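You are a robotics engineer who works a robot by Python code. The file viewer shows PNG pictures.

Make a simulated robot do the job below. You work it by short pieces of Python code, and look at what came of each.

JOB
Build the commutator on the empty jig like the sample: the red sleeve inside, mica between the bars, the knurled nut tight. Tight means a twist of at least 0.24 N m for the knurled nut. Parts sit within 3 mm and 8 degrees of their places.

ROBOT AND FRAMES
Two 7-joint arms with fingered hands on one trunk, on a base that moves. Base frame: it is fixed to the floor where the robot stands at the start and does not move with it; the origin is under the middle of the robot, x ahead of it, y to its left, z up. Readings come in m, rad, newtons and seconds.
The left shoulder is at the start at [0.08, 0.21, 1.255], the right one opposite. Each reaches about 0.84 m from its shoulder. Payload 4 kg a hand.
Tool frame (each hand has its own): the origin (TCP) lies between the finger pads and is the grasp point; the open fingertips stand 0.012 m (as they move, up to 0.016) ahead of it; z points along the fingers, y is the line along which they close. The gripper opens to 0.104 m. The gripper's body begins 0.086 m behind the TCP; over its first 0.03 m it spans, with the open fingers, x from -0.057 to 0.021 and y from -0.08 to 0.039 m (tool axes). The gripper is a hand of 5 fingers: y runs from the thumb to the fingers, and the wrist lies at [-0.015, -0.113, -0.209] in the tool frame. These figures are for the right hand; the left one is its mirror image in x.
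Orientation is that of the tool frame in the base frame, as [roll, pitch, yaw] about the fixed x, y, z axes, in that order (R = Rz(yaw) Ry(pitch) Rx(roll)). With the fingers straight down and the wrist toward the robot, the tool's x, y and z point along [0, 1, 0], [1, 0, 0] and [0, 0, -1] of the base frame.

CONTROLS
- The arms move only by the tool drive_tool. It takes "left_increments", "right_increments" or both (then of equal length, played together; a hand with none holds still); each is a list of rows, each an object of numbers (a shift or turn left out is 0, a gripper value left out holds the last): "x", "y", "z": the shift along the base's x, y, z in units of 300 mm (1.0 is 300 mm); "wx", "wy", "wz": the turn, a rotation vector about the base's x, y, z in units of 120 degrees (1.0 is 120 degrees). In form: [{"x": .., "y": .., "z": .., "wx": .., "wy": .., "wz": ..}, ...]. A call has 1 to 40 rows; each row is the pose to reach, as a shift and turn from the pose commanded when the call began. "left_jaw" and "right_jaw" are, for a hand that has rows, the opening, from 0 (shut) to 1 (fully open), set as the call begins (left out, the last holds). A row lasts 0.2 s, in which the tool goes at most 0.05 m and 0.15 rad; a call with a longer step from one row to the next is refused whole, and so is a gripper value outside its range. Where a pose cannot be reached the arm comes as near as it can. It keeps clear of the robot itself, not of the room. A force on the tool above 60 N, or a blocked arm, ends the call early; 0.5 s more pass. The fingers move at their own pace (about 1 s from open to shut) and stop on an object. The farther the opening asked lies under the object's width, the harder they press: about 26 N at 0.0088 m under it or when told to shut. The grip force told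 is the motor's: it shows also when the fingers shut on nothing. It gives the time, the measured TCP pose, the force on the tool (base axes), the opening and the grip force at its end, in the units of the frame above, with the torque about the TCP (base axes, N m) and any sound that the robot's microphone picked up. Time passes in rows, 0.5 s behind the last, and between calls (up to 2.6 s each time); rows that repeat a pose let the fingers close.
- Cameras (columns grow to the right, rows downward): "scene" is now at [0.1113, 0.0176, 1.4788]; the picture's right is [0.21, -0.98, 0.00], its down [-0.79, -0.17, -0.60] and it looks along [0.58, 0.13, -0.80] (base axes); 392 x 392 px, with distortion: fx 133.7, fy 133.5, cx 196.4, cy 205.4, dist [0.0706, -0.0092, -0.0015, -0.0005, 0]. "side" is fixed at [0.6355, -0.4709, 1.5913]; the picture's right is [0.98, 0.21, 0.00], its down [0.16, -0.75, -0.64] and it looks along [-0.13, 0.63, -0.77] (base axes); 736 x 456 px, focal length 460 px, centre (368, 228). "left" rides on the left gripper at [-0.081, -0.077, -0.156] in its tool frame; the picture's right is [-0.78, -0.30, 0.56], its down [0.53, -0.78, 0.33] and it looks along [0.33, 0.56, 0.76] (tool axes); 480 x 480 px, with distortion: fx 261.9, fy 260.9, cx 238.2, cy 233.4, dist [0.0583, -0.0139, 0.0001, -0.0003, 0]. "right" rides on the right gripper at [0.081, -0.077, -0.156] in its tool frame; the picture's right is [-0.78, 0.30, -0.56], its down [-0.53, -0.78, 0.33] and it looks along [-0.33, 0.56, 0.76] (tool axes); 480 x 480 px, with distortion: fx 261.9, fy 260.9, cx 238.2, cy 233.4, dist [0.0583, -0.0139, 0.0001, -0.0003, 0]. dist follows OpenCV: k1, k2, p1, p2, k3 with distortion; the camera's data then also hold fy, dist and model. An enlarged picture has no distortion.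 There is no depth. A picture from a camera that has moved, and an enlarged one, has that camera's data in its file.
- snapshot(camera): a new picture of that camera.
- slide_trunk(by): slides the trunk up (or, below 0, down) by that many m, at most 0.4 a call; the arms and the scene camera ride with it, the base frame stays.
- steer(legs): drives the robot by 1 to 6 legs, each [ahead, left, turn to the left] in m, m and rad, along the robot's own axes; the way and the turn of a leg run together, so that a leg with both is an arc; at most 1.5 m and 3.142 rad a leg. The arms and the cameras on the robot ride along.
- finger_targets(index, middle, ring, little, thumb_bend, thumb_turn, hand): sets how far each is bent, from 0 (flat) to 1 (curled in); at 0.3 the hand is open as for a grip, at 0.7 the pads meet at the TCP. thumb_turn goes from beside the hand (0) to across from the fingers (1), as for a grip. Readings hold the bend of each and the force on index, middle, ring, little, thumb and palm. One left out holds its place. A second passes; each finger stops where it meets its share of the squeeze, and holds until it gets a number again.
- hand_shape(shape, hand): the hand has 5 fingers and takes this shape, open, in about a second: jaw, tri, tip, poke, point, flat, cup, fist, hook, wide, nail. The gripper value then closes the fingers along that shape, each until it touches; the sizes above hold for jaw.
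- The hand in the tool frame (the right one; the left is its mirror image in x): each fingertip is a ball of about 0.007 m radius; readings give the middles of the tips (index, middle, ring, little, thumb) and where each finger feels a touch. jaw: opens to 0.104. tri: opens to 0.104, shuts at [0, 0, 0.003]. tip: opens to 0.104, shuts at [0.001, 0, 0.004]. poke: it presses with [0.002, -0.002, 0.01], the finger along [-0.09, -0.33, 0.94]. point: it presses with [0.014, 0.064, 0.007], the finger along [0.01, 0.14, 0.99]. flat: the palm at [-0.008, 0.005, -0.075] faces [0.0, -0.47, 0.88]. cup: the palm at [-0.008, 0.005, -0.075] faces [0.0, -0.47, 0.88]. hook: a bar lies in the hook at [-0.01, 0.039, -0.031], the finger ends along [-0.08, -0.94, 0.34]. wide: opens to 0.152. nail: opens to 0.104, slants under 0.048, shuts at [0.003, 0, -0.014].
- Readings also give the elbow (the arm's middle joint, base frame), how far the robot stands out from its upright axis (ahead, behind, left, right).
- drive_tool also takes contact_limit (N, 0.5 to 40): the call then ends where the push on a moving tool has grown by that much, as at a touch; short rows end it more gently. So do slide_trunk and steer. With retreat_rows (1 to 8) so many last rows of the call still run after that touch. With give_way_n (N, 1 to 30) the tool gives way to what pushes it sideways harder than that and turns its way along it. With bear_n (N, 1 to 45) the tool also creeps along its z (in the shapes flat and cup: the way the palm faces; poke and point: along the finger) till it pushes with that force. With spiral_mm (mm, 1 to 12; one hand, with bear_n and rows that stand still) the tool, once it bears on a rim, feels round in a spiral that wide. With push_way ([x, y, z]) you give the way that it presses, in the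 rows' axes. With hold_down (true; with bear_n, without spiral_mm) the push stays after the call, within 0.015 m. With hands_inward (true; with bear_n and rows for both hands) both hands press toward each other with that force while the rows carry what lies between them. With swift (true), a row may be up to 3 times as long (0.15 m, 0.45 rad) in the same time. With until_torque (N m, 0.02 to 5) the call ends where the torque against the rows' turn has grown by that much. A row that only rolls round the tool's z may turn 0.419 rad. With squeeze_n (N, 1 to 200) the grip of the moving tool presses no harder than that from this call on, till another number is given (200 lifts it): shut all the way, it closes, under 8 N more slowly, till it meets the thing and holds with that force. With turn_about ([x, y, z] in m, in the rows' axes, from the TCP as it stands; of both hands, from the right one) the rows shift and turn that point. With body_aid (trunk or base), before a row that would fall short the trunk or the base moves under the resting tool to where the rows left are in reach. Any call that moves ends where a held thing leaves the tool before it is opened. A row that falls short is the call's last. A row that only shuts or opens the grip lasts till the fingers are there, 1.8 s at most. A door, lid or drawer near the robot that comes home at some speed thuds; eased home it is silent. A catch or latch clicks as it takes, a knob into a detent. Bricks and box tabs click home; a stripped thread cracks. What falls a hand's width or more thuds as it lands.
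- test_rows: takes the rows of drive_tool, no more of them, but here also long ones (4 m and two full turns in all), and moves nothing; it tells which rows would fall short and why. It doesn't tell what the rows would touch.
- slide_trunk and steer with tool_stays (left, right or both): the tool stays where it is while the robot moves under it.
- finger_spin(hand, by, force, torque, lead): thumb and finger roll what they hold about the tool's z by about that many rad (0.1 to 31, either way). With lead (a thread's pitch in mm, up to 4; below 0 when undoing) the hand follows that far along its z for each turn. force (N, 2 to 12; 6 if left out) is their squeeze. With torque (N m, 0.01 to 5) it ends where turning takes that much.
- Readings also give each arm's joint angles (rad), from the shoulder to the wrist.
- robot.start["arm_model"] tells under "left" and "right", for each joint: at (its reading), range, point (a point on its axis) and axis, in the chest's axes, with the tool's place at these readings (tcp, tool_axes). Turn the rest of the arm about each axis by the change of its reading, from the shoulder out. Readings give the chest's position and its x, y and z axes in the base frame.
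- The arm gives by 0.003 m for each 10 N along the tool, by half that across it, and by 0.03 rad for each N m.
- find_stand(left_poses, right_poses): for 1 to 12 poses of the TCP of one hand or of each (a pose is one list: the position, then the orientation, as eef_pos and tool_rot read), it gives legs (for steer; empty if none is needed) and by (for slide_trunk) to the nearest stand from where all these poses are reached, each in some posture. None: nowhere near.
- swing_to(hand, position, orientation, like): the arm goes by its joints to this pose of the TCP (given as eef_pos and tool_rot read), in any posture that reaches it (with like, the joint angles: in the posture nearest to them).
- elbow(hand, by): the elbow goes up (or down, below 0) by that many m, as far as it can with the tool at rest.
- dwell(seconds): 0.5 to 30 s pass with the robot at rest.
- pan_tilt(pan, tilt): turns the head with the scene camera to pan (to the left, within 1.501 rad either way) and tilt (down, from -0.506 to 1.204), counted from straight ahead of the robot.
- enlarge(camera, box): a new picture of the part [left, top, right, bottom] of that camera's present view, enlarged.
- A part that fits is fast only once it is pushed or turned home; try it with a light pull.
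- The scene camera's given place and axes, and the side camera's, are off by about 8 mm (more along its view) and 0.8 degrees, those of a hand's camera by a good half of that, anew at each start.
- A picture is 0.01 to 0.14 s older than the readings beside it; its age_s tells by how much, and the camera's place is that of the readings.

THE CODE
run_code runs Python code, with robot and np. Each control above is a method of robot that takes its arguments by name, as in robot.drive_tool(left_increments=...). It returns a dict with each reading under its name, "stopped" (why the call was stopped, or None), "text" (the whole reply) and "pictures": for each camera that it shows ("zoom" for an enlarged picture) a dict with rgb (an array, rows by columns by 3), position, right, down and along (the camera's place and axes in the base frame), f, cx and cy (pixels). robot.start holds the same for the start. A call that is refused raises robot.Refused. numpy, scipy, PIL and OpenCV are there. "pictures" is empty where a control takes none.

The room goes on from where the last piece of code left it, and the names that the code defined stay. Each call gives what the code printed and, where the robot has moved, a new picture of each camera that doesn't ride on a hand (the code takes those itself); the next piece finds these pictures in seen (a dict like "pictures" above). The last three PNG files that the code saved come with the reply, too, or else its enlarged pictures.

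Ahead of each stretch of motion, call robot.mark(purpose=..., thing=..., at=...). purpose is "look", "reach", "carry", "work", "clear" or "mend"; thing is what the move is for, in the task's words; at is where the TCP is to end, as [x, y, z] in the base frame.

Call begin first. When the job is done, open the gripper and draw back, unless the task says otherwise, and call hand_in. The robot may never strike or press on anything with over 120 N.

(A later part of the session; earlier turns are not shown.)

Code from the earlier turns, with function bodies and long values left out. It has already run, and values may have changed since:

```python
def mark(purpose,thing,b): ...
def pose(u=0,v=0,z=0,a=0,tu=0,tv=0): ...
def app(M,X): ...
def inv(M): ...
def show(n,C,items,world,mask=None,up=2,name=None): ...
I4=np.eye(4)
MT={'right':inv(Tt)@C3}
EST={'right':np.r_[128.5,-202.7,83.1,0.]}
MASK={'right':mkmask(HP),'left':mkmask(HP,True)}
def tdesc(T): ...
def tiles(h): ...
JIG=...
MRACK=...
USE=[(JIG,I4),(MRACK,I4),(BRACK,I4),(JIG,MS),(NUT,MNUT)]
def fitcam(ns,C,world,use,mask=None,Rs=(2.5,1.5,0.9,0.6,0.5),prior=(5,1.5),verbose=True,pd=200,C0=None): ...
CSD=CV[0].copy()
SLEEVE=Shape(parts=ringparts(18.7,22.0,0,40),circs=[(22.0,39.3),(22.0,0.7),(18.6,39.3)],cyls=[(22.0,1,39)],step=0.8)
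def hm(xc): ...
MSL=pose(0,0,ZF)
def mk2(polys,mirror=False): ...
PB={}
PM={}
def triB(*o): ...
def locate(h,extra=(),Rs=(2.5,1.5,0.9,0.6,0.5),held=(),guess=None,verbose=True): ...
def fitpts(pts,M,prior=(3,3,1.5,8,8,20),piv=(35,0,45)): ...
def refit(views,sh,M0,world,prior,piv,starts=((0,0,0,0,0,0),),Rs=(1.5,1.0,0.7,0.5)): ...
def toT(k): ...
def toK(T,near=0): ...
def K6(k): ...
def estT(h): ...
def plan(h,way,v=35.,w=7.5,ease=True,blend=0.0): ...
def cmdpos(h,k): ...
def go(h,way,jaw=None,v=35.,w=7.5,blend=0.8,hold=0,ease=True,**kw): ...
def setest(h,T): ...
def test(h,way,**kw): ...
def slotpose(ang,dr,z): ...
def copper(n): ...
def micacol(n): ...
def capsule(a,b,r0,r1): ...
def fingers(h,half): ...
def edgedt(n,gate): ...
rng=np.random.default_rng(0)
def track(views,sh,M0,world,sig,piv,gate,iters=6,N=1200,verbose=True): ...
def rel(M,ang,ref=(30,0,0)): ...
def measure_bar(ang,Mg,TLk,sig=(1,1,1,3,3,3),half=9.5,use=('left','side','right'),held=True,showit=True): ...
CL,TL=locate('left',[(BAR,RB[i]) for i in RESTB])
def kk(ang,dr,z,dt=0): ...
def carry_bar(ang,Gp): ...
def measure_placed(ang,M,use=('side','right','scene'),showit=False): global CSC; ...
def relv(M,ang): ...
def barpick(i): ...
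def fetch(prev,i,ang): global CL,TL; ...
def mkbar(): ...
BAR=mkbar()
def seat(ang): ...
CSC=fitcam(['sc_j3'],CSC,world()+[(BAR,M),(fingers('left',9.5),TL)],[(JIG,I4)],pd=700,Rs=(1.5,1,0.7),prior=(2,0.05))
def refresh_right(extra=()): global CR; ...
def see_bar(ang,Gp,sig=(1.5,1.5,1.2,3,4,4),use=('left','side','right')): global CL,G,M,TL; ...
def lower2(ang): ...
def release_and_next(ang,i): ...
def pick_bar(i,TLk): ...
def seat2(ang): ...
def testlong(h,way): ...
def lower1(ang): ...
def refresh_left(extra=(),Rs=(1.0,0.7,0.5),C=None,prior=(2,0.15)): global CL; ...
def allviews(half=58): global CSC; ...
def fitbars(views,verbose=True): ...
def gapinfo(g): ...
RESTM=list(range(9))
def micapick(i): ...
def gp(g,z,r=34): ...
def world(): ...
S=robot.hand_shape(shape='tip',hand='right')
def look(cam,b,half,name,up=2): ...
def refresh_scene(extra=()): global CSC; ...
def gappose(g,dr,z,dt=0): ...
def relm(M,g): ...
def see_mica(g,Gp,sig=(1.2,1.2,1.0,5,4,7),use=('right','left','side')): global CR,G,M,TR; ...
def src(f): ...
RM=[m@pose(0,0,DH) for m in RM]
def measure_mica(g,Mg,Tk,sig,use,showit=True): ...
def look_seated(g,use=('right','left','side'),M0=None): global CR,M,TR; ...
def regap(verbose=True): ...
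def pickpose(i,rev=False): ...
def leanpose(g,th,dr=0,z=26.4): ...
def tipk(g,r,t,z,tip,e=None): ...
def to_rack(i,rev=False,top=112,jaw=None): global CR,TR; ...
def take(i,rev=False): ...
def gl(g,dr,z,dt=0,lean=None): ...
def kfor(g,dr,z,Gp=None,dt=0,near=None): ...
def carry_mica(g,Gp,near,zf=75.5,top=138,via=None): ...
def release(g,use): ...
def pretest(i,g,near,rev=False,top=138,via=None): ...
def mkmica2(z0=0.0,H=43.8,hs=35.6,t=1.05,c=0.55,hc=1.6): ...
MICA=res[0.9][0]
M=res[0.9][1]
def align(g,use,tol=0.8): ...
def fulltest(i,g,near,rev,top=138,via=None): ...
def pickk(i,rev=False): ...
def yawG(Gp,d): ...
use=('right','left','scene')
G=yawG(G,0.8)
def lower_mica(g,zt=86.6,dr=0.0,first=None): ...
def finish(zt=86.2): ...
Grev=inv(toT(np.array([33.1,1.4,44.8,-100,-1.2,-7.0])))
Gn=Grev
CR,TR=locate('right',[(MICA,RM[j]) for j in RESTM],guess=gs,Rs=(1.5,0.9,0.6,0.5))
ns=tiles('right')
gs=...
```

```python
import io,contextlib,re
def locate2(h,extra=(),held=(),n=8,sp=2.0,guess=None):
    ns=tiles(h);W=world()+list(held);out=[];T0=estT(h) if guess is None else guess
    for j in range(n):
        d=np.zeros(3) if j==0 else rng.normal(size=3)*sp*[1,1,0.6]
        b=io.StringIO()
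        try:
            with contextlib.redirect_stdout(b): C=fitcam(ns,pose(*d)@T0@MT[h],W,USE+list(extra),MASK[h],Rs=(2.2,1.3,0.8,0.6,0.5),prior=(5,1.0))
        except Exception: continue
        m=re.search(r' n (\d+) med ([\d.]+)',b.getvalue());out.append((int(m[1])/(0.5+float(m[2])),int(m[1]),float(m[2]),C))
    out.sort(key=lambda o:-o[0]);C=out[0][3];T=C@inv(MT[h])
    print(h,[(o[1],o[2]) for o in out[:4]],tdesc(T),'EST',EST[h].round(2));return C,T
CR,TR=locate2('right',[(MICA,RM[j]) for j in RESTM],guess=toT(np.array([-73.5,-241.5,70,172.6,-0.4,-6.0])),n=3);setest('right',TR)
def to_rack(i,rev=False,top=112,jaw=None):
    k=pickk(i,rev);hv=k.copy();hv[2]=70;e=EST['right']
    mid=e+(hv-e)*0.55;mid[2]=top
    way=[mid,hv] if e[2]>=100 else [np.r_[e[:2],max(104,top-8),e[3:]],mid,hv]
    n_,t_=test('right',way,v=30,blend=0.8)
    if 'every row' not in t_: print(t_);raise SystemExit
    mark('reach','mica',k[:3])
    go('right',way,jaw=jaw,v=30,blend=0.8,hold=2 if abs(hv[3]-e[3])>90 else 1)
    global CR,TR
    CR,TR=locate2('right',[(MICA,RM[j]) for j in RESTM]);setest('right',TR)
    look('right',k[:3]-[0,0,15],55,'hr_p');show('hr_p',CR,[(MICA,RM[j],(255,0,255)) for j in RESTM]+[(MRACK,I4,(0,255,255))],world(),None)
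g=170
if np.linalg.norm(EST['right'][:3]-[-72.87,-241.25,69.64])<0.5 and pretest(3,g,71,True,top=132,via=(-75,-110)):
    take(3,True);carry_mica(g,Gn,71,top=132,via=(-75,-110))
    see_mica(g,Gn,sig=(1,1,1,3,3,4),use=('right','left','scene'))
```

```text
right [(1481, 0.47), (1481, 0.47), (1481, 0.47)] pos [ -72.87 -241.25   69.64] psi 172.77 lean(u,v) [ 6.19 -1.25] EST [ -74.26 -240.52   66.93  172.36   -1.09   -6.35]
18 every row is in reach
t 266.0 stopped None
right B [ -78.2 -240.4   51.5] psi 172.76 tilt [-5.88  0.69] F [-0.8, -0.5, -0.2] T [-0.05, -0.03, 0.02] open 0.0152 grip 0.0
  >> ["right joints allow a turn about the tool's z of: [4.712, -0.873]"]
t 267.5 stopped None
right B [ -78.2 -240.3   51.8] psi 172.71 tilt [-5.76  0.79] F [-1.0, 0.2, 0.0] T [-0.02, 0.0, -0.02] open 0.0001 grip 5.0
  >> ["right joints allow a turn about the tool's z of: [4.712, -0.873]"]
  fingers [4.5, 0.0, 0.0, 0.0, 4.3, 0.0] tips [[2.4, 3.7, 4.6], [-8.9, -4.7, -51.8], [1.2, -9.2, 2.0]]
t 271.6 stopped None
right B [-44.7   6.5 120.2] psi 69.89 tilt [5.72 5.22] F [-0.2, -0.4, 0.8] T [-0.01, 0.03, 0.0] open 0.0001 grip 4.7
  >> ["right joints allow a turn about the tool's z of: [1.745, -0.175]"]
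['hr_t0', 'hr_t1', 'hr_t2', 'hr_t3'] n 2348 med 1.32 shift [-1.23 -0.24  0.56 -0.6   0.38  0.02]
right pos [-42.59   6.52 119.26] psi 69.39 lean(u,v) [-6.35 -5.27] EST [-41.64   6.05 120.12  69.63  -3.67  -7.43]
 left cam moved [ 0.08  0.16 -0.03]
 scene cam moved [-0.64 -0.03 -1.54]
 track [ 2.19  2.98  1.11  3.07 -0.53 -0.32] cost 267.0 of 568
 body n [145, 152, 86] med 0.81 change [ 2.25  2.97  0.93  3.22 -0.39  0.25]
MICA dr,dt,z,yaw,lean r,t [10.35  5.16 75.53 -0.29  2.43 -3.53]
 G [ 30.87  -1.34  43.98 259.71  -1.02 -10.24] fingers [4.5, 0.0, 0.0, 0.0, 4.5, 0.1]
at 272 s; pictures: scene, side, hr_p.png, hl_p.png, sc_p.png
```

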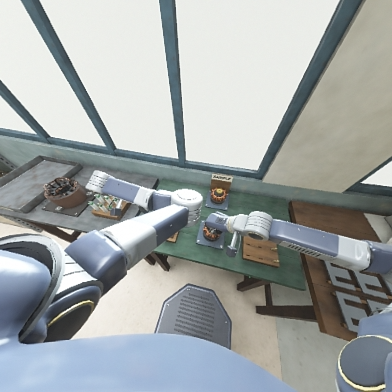

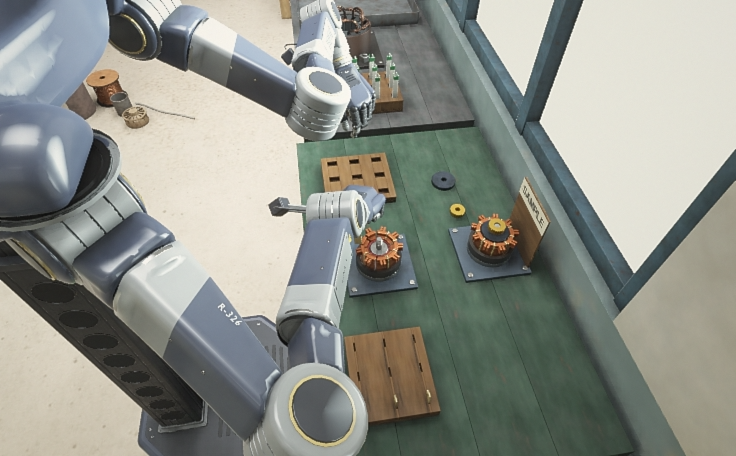

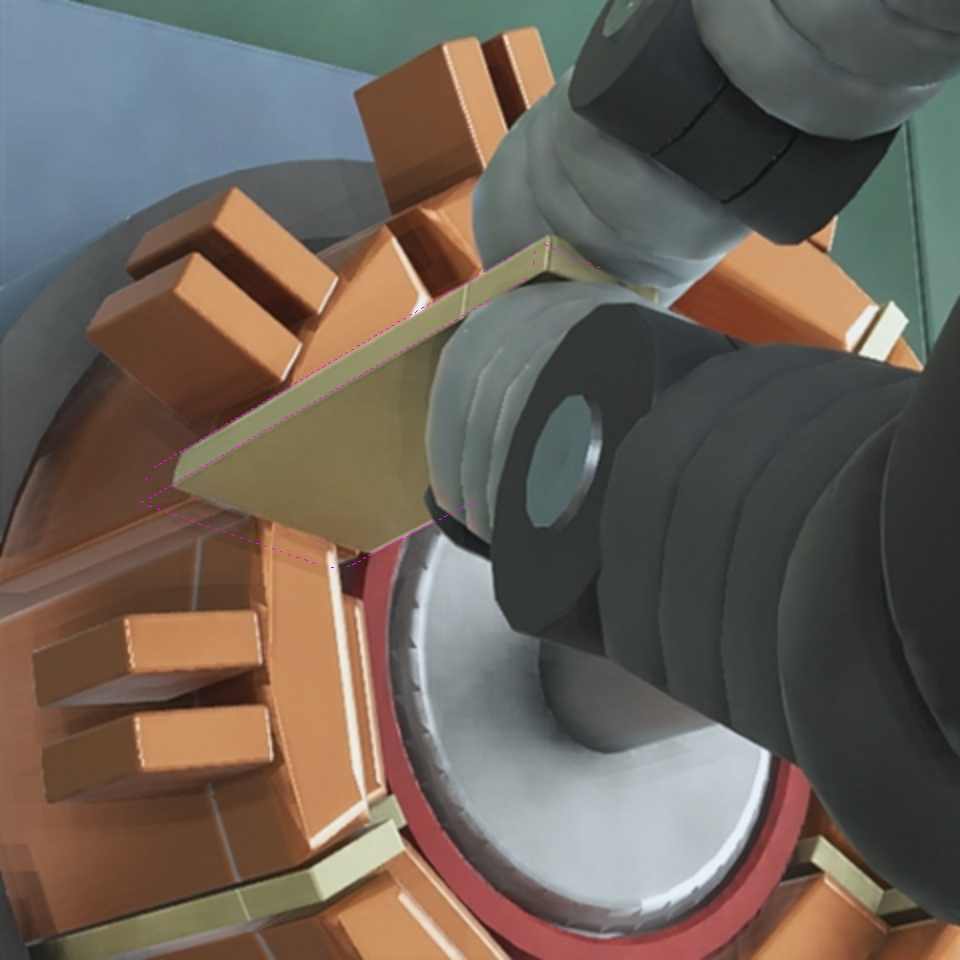

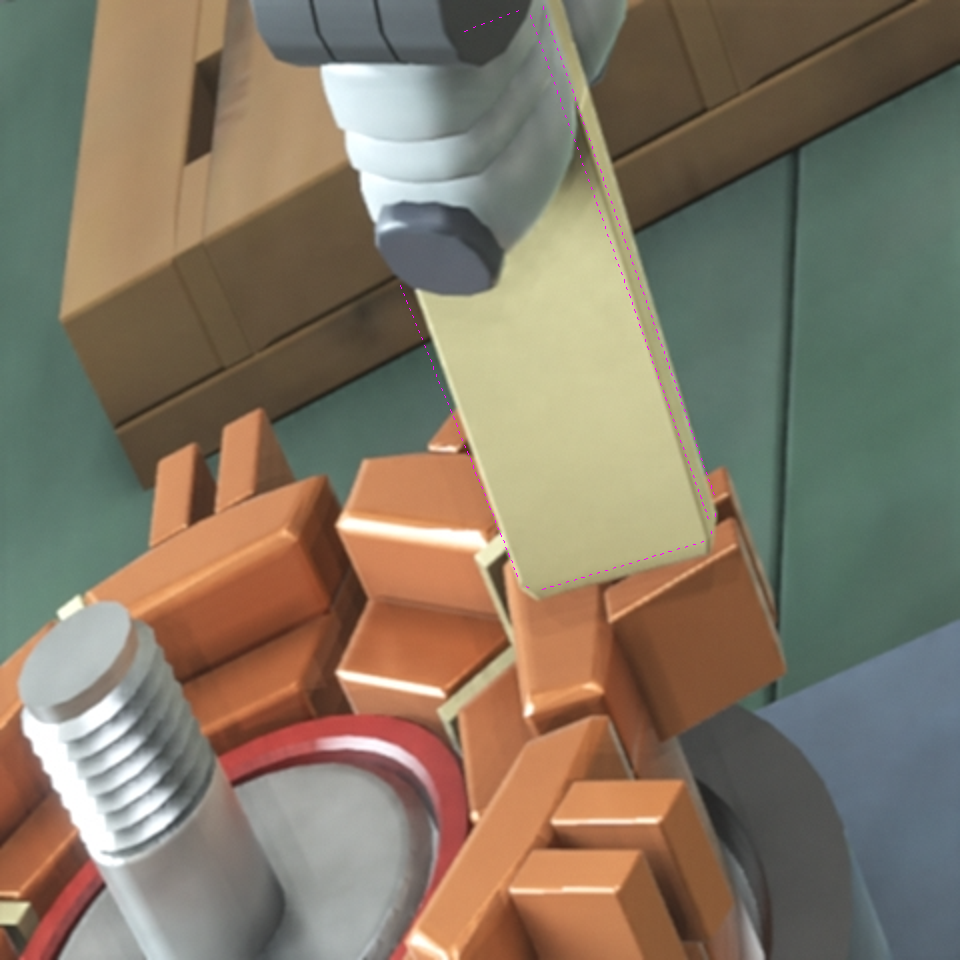

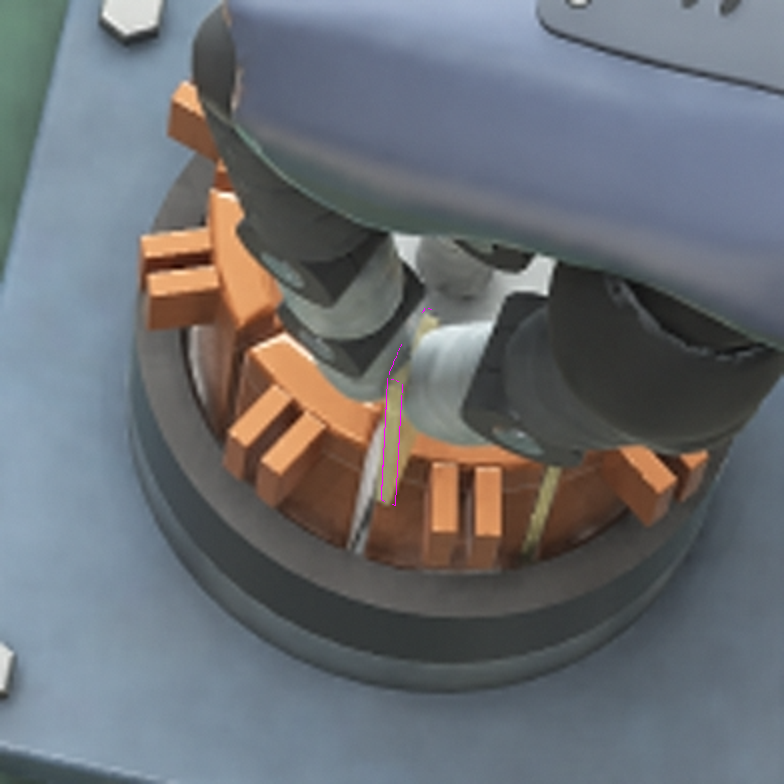

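```python
def see_mica(g,Gp,sig=(1.2,1.2,1.0,5,4,7),use=('right','left','side'),n=5):
    global CR,TR,G,M
    CR,TR=locate2('right',[(BAR,m) for m in PB.values()],held=[(MICA,estT('right')@Gp)],n=n,sp=1.5);setest('right',TR)
    ex=[(MICA,TR@Gp),(fingers('right',6.3),TR)]
    if 'left' in use: refresh_left(ex)
    if 'scene' in use: refresh_scene(ex)
    M=measure_mica(g,TR@Gp,TR,sig,use);G=inv(TR)@M
    print(' G',toK(inv(G),90).round(2),'fingers',S['right_finger forces'])
EST['right']=np.array([-42.2,5.2,119.5,69.8,-3.67,-7.2])
Gt=inv(toT(np.array([32.0,0.3,44.8,-100,-1.2,-8.5])))
see_mica(g,Gt,sig=(1,1,1,3,3,4),use=('right','left','scene'),n=10)
```

```text
right [(3908, 0.65), (3908, 0.65), (3908, 0.65), (3905, 0.65)] pos [-44.88   6.06 119.82] psi 69.82 lean(u,v) [-5.55 -5.31] EST [-42.2    5.2  119.5   69.8   -3.67  -7.2 ]
 left cam moved [-0.  0.  0.]
 scene cam moved [-0.04 -0.01  0.09]
 track [ 0.15  1.14  0.19 -0.5   2.01 -0.94] cost 133.0 of 551
 body n [163, 189, 116] med 0.54 change [ 0.08  1.11  0.18 -0.48  1.83 -0.93]
MICA dr,dt,z,yaw,lean r,t [10.6   4.02 75.53 -0.9   3.69 -1.45]
 G [ 31.78  -0.89  44.54 260.81   0.53  -7.73] fingers [4.5, 0.0, 0.0, 0.0, 4.5, 0.1]
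at 272 s; pictures: hr_p.png, hl_p.png, sc_p.png
```

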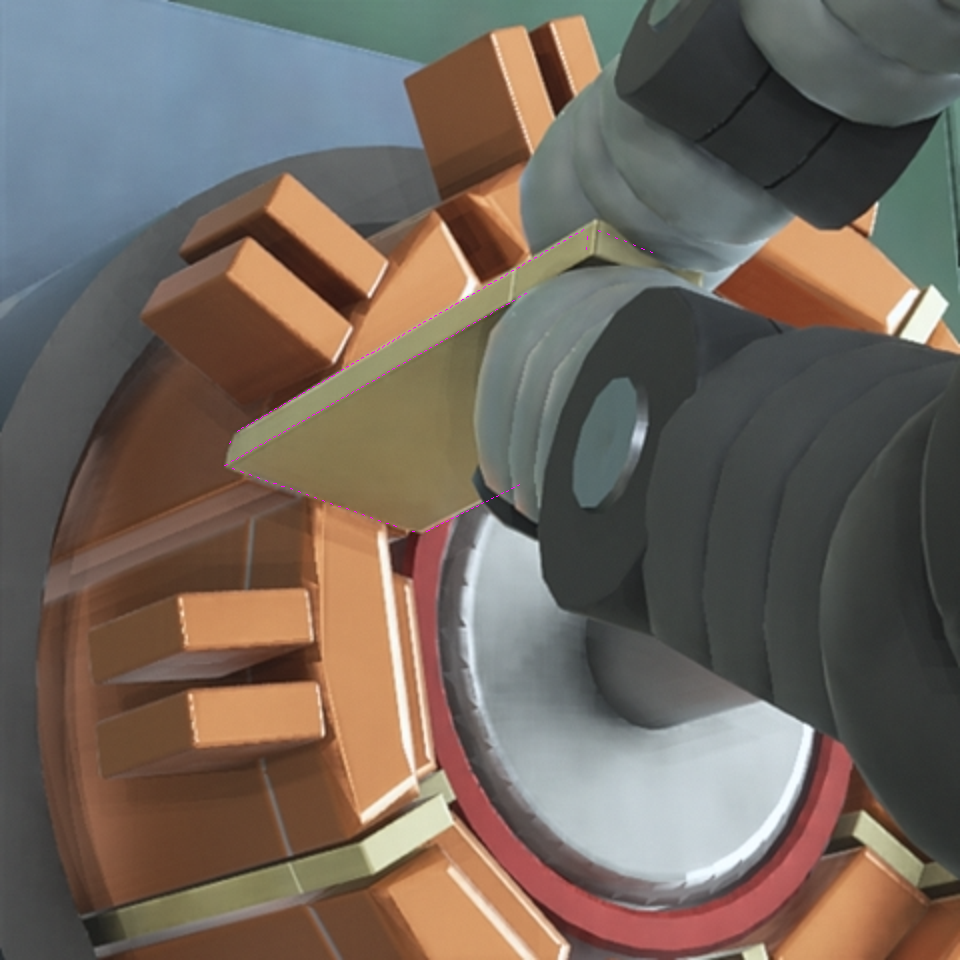

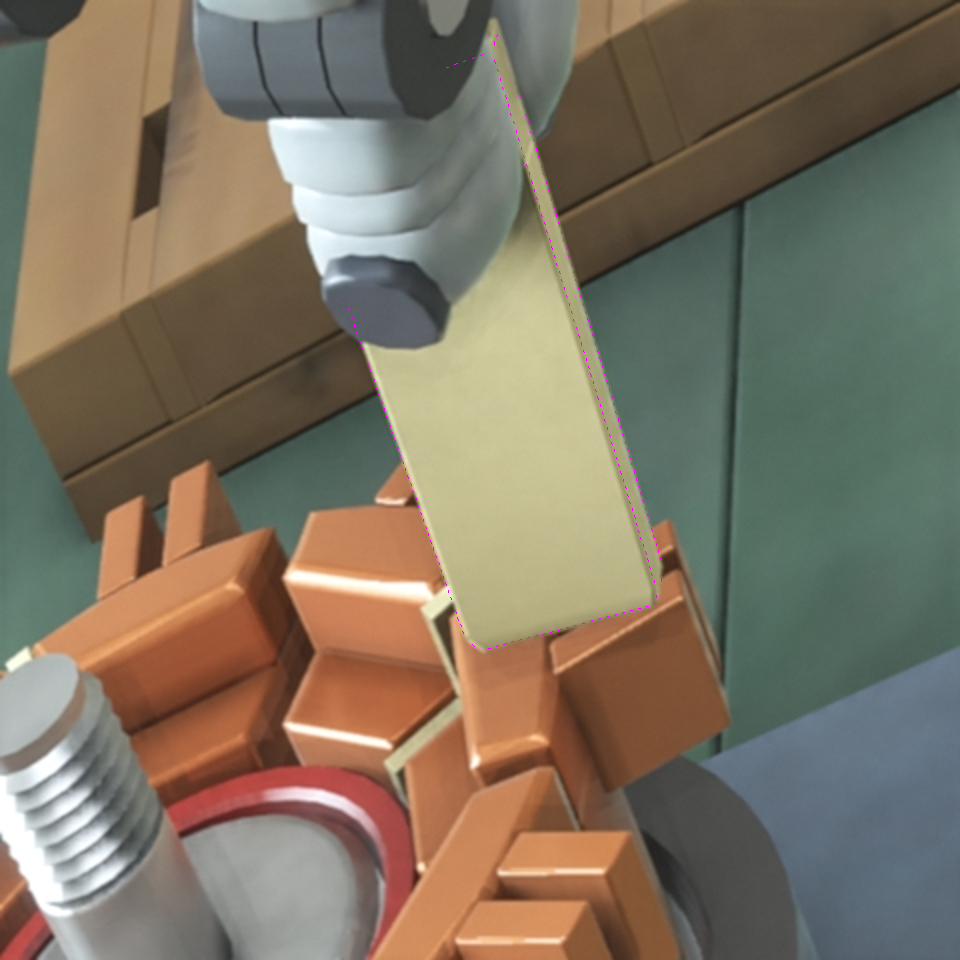

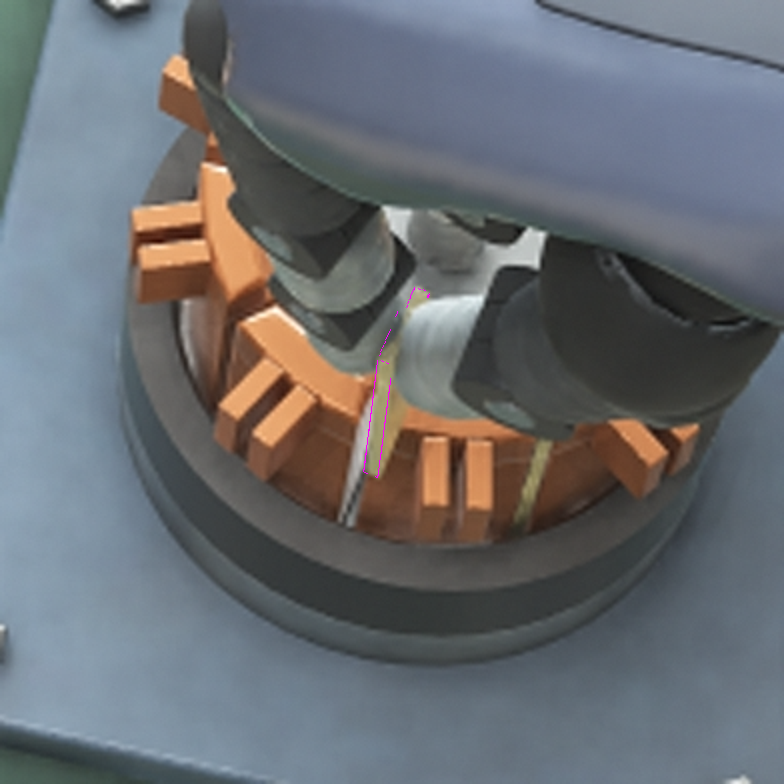

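```python
print(test('right',[kfor(g,7,71.3),kfor(g,0,42)],v=10))
print(align(g,use))
```

```text
(6, 'every row is in reach')
t 272.7 stopped None
right B [-39.4   9.3 115.8] psi 70.31 tilt [4.59 6.99] F [0.2, 0.1, 0.4] T [0.03, -0.01, 0.02] open 0.0001 grip 5.5
  >> ["right joints allow a turn about the tool's z of: [1.745, -0.175]"]
right [(4089, 0.62), (4088, 0.62), (4088, 0.62), (2512, 1.58)] pos [-39.67   8.5  115.97] psi 70.24 lean(u,v) [-4.53 -7.01] EST [-39.92   8.06 115.72  70.47  -1.94  -8.12]
 left cam moved [ 0.13  0.18 -0.03]
 scene cam moved [ 0.1   0.15 -0.04]
 track [ 0.27 -0.05 -0.1  -0.14 -0.15 -2.43] cost 156.0 of 531
 body n [170, 188, 111] med 0.7 change [ 0.21 -0.04 -0.04 -0.3  -0.42 -1.93]
MICA dr,dt,z,yaw,lean r,t [ 7.38 -0.61 71.46 -2.3   2.03  0.34]
 G [ 31.64  -0.95  44.59 262.78   0.08  -7.49] fingers [4.4, 0.0, 0.0, 0.0, 4.5, 0.1]
True
at 273 s; pictures: scene, side, hr_p.png, hl_p.png, sc_p.png
```

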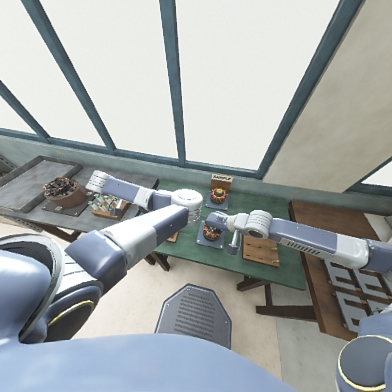

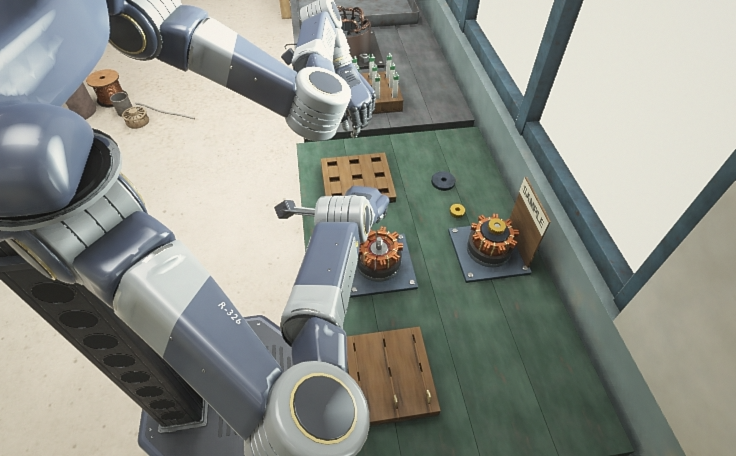

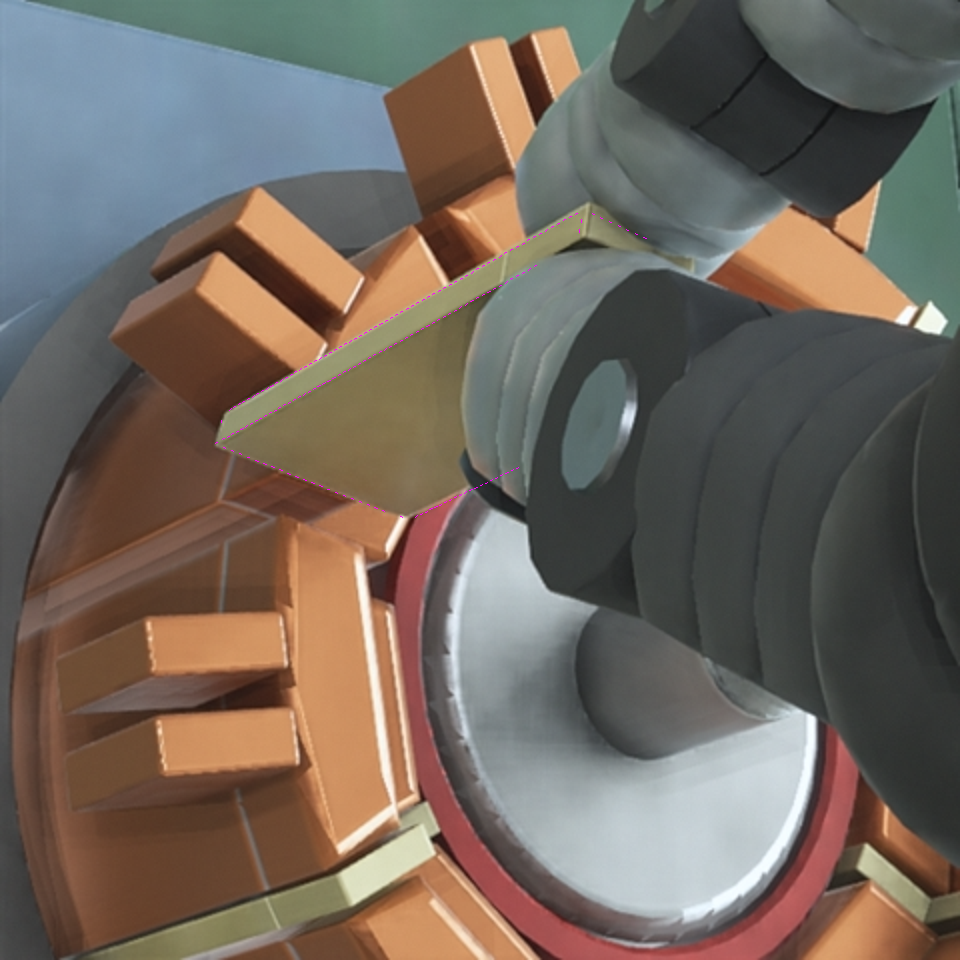

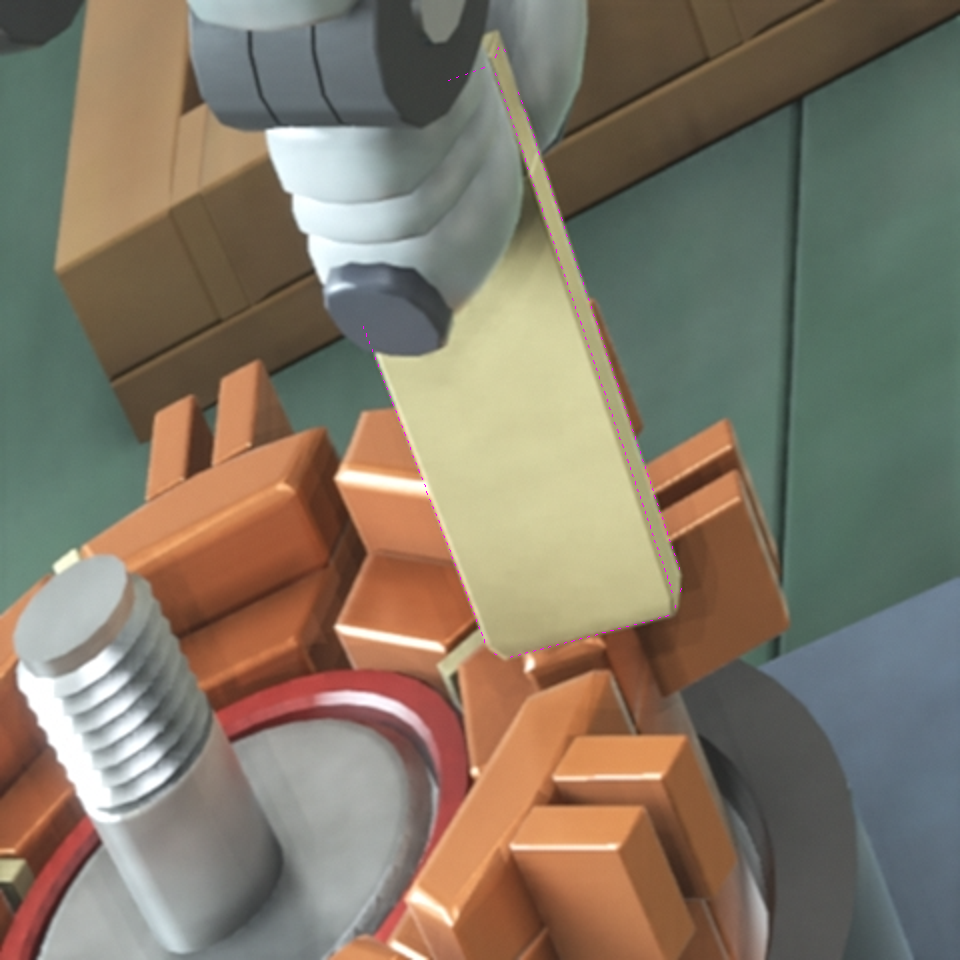

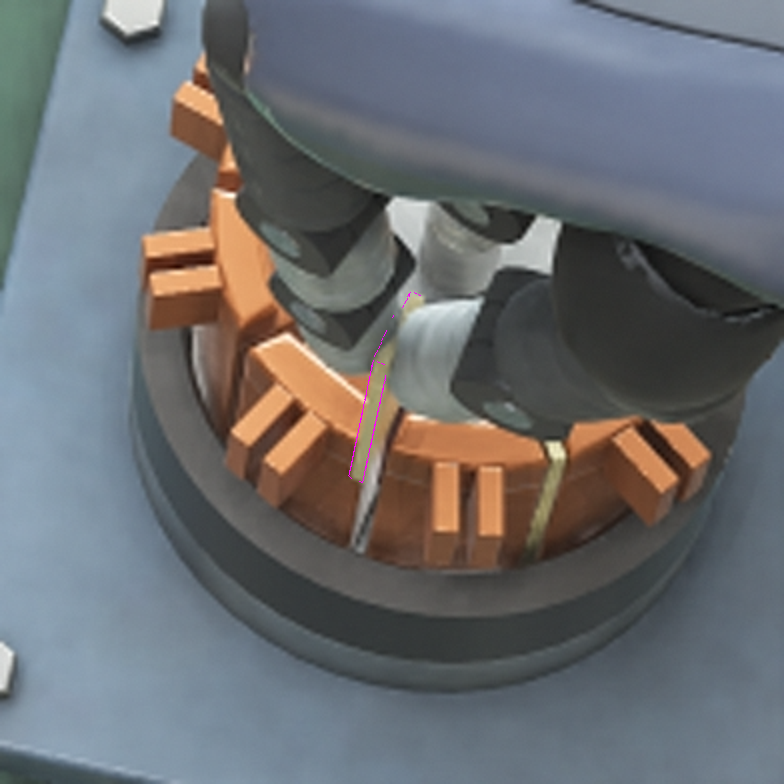

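```python
G=yawG(G,0.5)
print(lower_mica(g,87.0));see_mica(g,G,sig=(0.6,0.6,0.6,1.0,1.0,1.5),use=use)
```

```text
t 275.5 stopped None
right B [-31.3   7.4  86.5] psi 72.16 tilt [4.83 6.33] F [-0.1, -0.7, 0.3] T [0.0, 0.0, 0.02] open 0.0001 grip 4.8
  >> ["right joints allow a turn about the tool's z of: [1.745, 0.0]"]
42.525288788966776
right [(3089, 0.61), (3089, 0.61), (3088, 0.61), (3088, 0.61)] pos [-32.29   6.54  86.08] psi 72.13 lean(u,v) [-4.65 -6.43] EST [-32.89   6.8   87.    71.93  -2.41  -7.82]
 left cam moved [-0.13 -0.07  0.07]
 scene cam moved [0.45 0.14 1.08]
 track [ 0.11 -0.23  0.44  0.6  -0.31 -0.31] cost 71.0 of 385
 body n [142, 93, 133] med 0.54 change [ 0.12 -0.23  0.28  0.68 -0.33 -0.23]
MICA dr,dt,z,yaw,lean r,t [-0.27  0.6  41.86 -0.19  2.16 -0.93]
 G [ 31.54  -0.66  44.33 262.52  -0.16  -8.22] fingers [4.6, 0.0, 0.0, 0.1, 4.5, 0.0]
at 276 s; pictures: scene, side, hr_p.png, hl_p.png, sc_p.png
```

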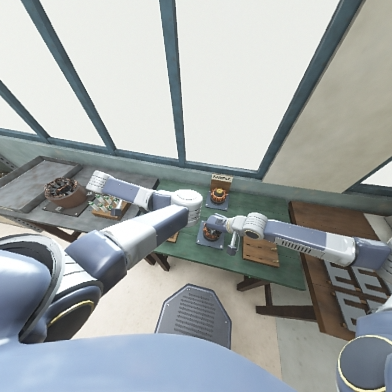

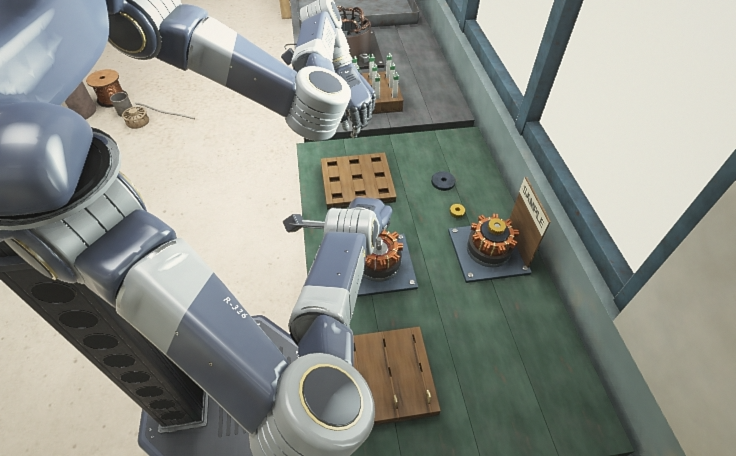

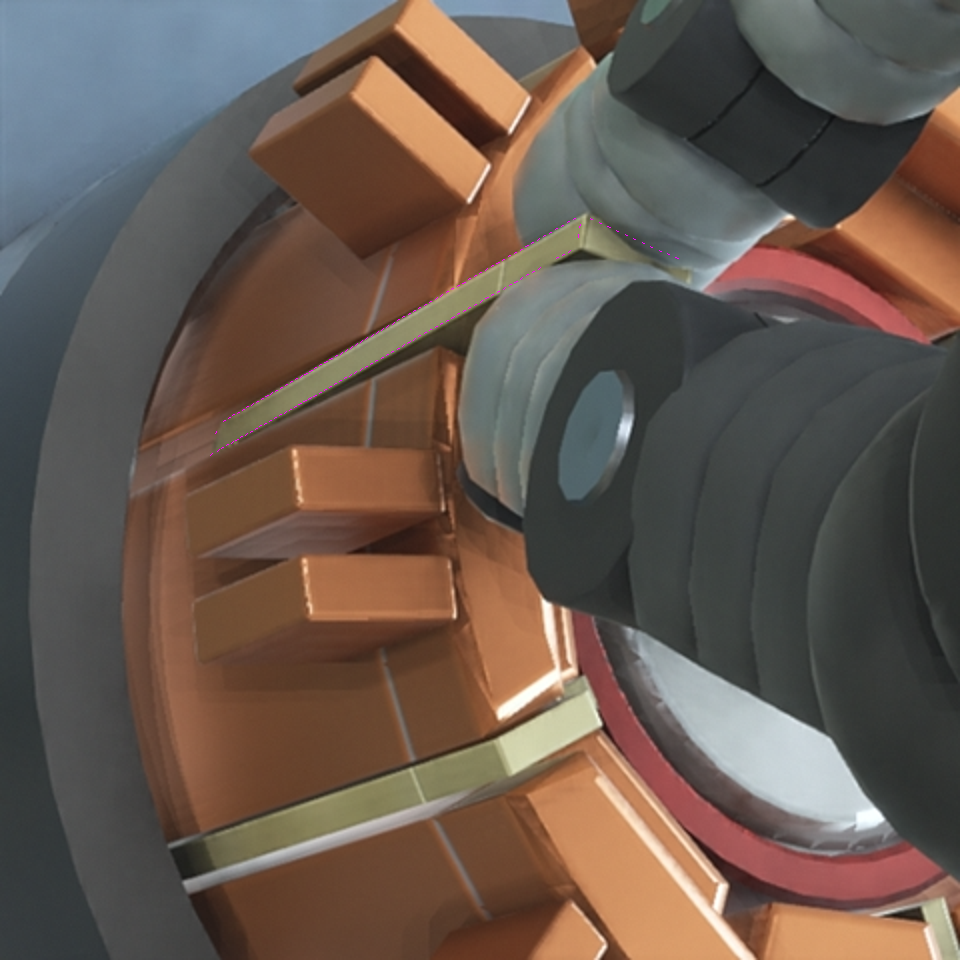

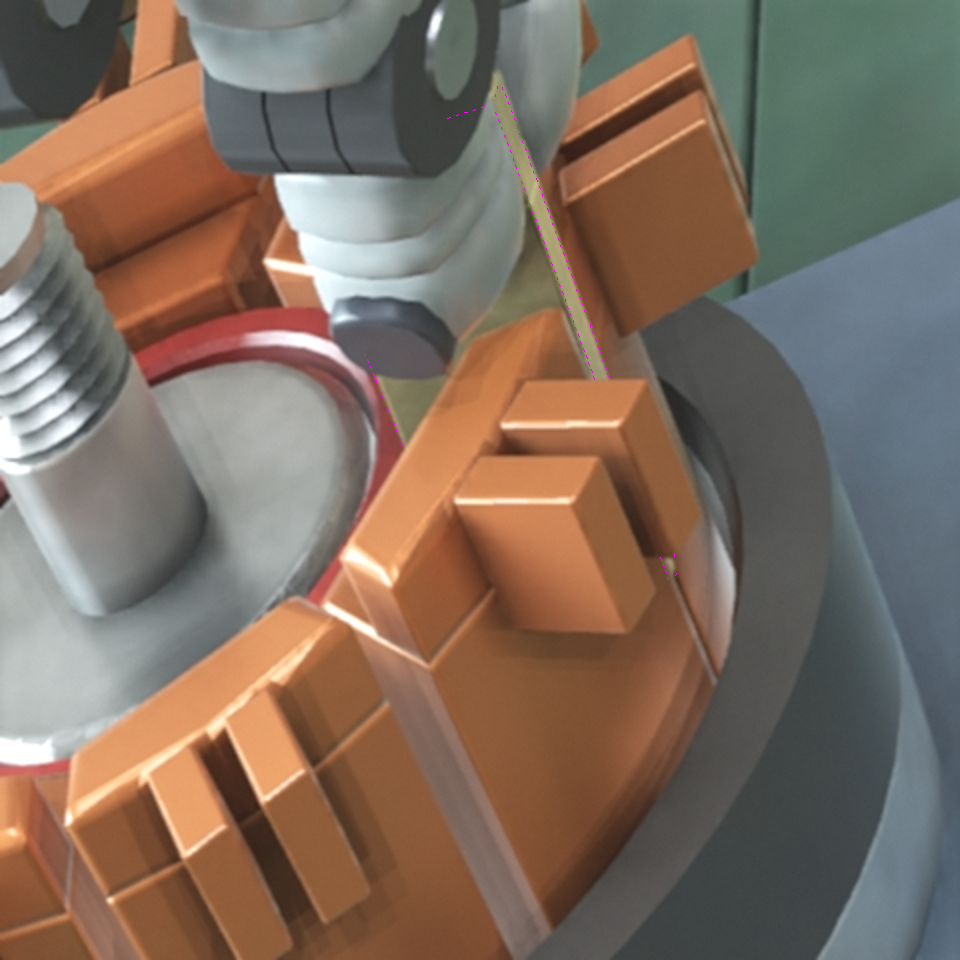

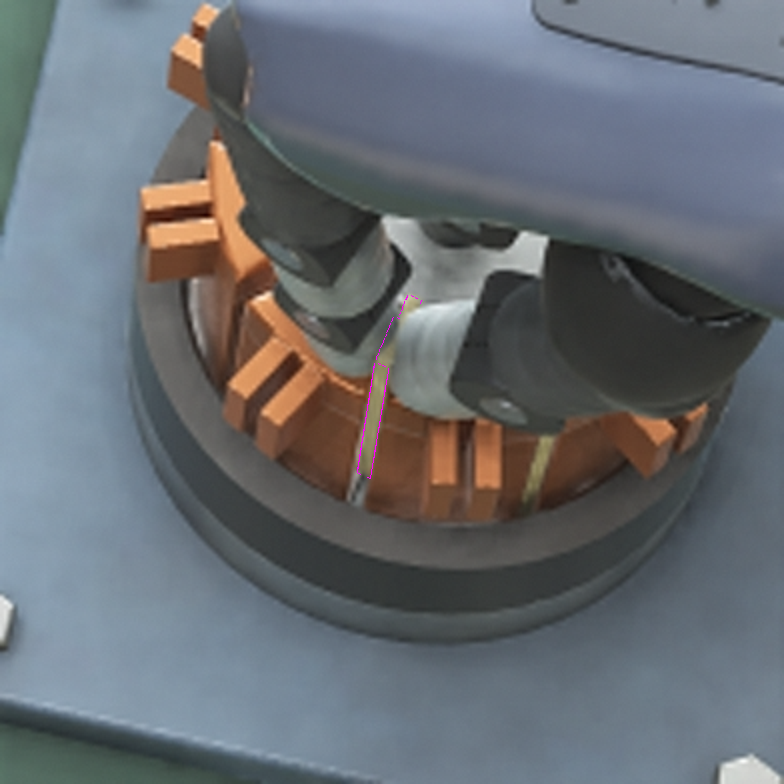

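```python
def look_seated(g,use=('right','left','side'),M0=None):
    global CR,TR,M
    CR,TR=locate2('right',[(BAR,m) for m in PB.values()],n=3,sp=1.0);setest('right',TR)
    M0=gappose(g,0,26.4) if M0 is None else M0
    c=app(M0,[30,0,38]);Wl=[(JIG,I4),(SLEEVE,MSL)]+[(BAR,m) for m in PB.values()]+[(MICA,m) for a,m in PM.items() if a!=g]
    for cam,n_,C_,hf in [('right','hr_p',CR,30),('left','hl_p',CL,36),('side','sd_p',CSD,38),('scene','sc_p',CSC,40)]:
        if cam in use and look(cam,c,hf,n_) is not None: show(n_,C_,[(MICA,M0,(255,0,255))],Wl+[(MICA,M0)],None)
release(g,use)
Gn=Grev
fulltest(6,130,31,True,top=134,via=(-80,-120))
print(S['right_joint angles'])
```

```text
t 277.6 stopped None
right B [-31.2   7.4  86.7] psi 72.16 tilt [4.83 6.33] F [0.8, -0.4, 0.2] T [0.0, 0.02, 0.03] open 0.0055 grip 0.1
  >> ["right joints allow a turn about the tool's z of: [1.745, 0.0]"]
  fingers [0.0, 0.0, 0.0, 0.0, 0.2, 0.0] tips [[1.4, 7.3, 4.1], [-8.7, -2.8, -56.3], [0.6, -10.7, 2.3]]
right [(3116, 0.6), (3116, 0.6), (3115, 0.6)] pos [-32.08   6.37  86.06] psi 72.10 lean(u,v) [-4.7  -6.43] EST [-32.29   6.54  86.08  71.96  -2.44  -7.58]
6 130 24 every row is in reach
[0.703, 1.241, -1.998, 1.815, 1.042, -0.485, 0.047]
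at 279 s; pictures: scene, side, hr_p.png, hl_p.png, sc_p.png
```

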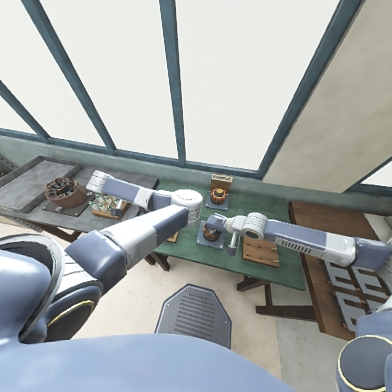

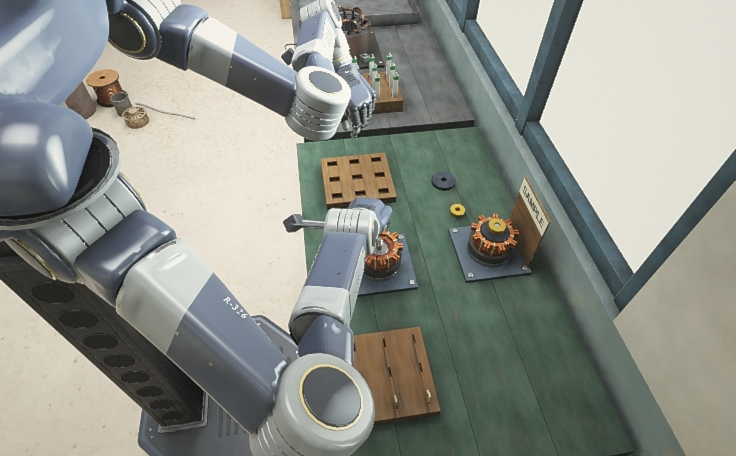

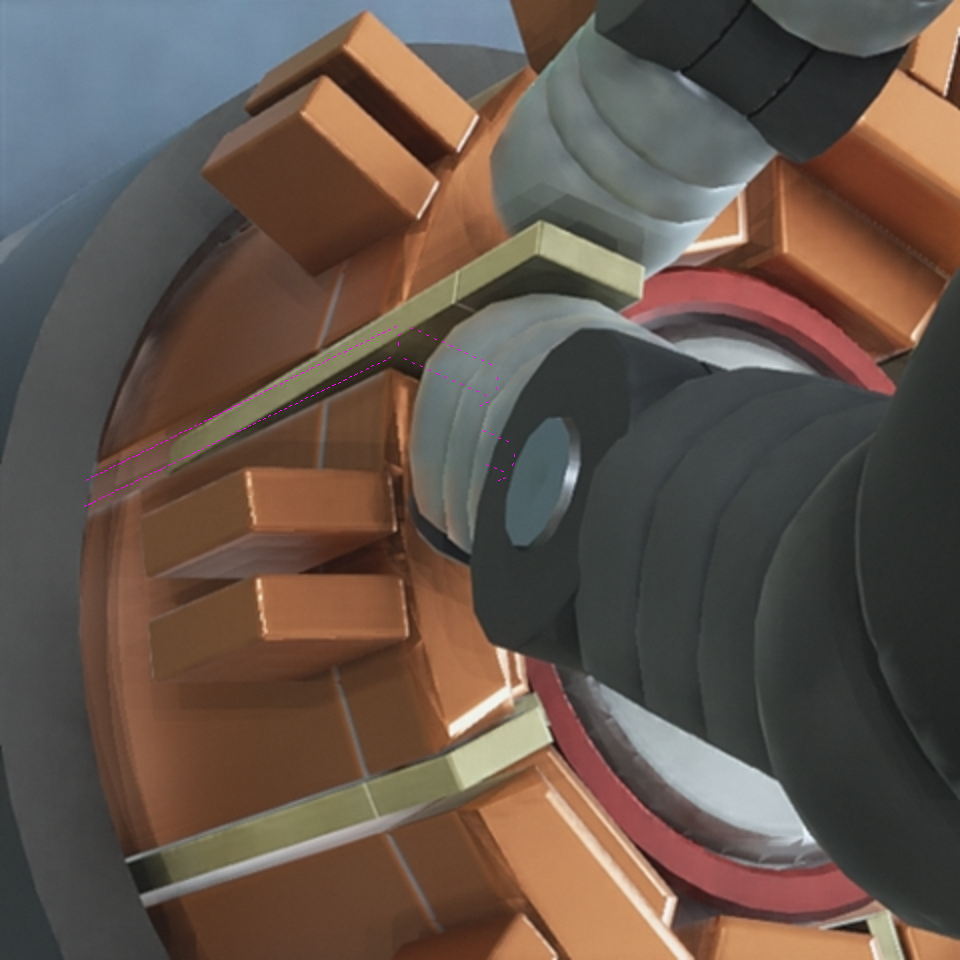

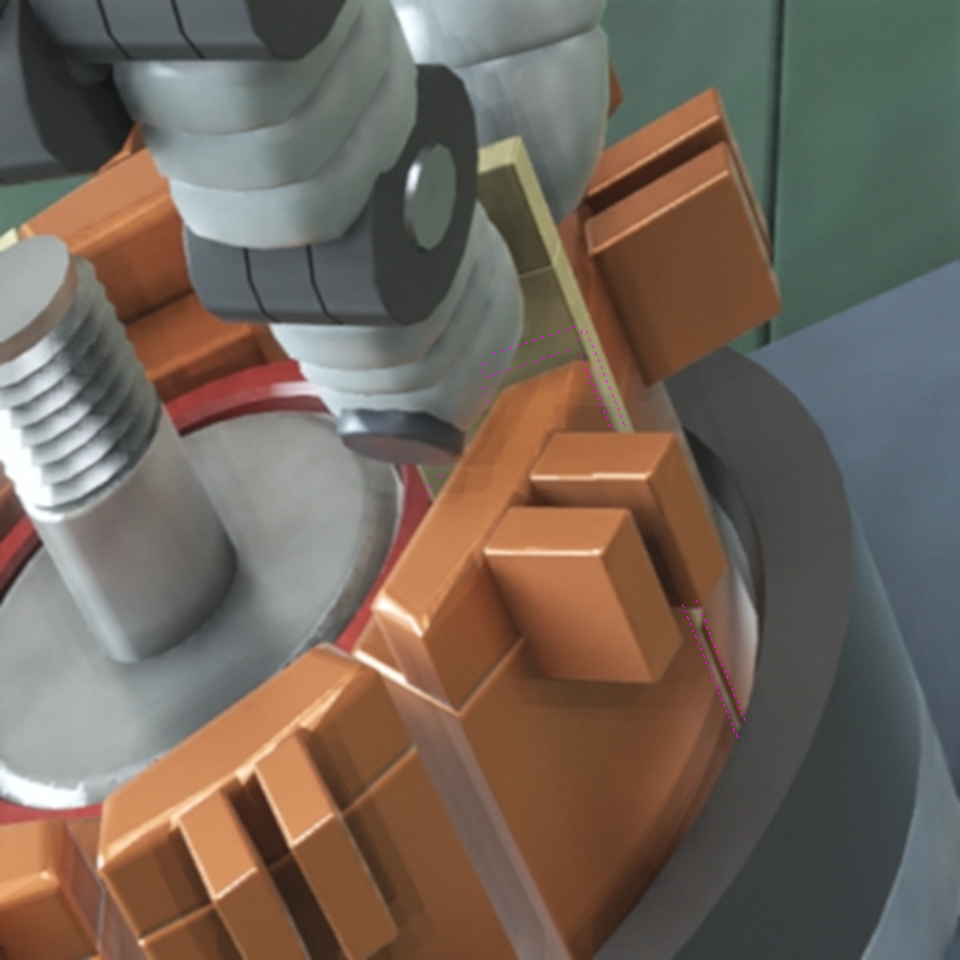

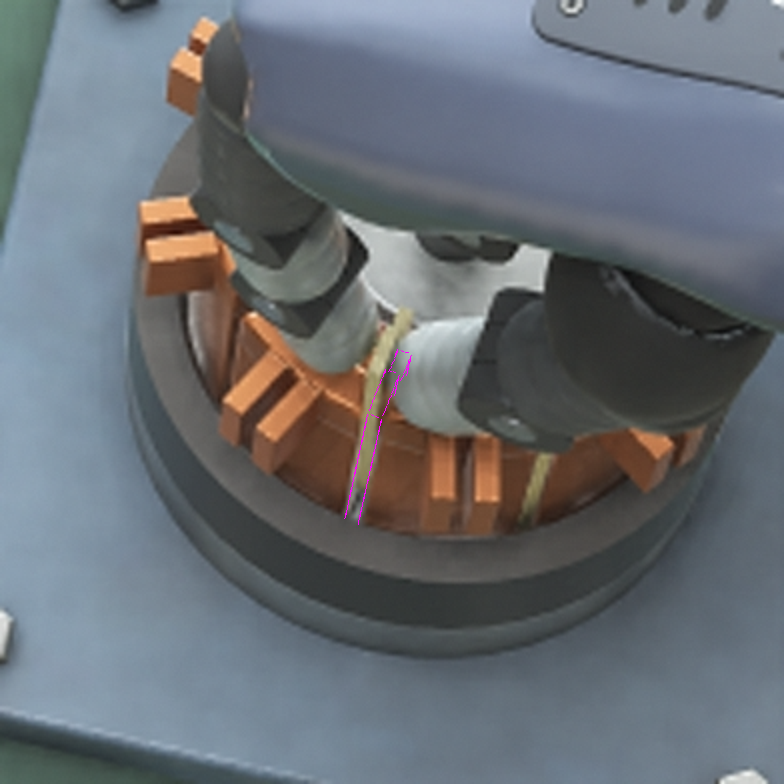

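```python
k=EST['right'].copy();k[2]+=2.2
go('right',[k],jaw=0.11,v=5,ease=False,hold=1)
print(S['right_finger forces'],np.round(np.array(S['right_fingertips'])[[0,4]]*1000,1))
look_seated(g,use)
```

```text
t 280.2 stopped None
right B [-32.1   8.4  89.3] psi 72.16 tilt [4.83 6.33] F [0.2, -0.8, 1.0] T [-0.01, -0.01, -0.02] open 0.0104 grip 0.0
  >> ["right joints allow a turn about the tool's z of: [1.745, 0.0]"]
[0.1, 0.0, 0.0, 0.1, 0.1, 0.0] [[  0.7  13.8   4.1]
 [ -0.1 -13.7   3. ]]
right [(3218, 0.6), (3218, 0.6), (3218, 0.6)] pos [-32.05   6.82  87.82] psi 72.11 lean(u,v) [-4.69 -6.43] EST [-32.08   6.37  88.26  71.94  -2.48  -7.59]
at 280 s; pictures: scene, side, hr_p.png, hl_p.png, sc_p.png
```

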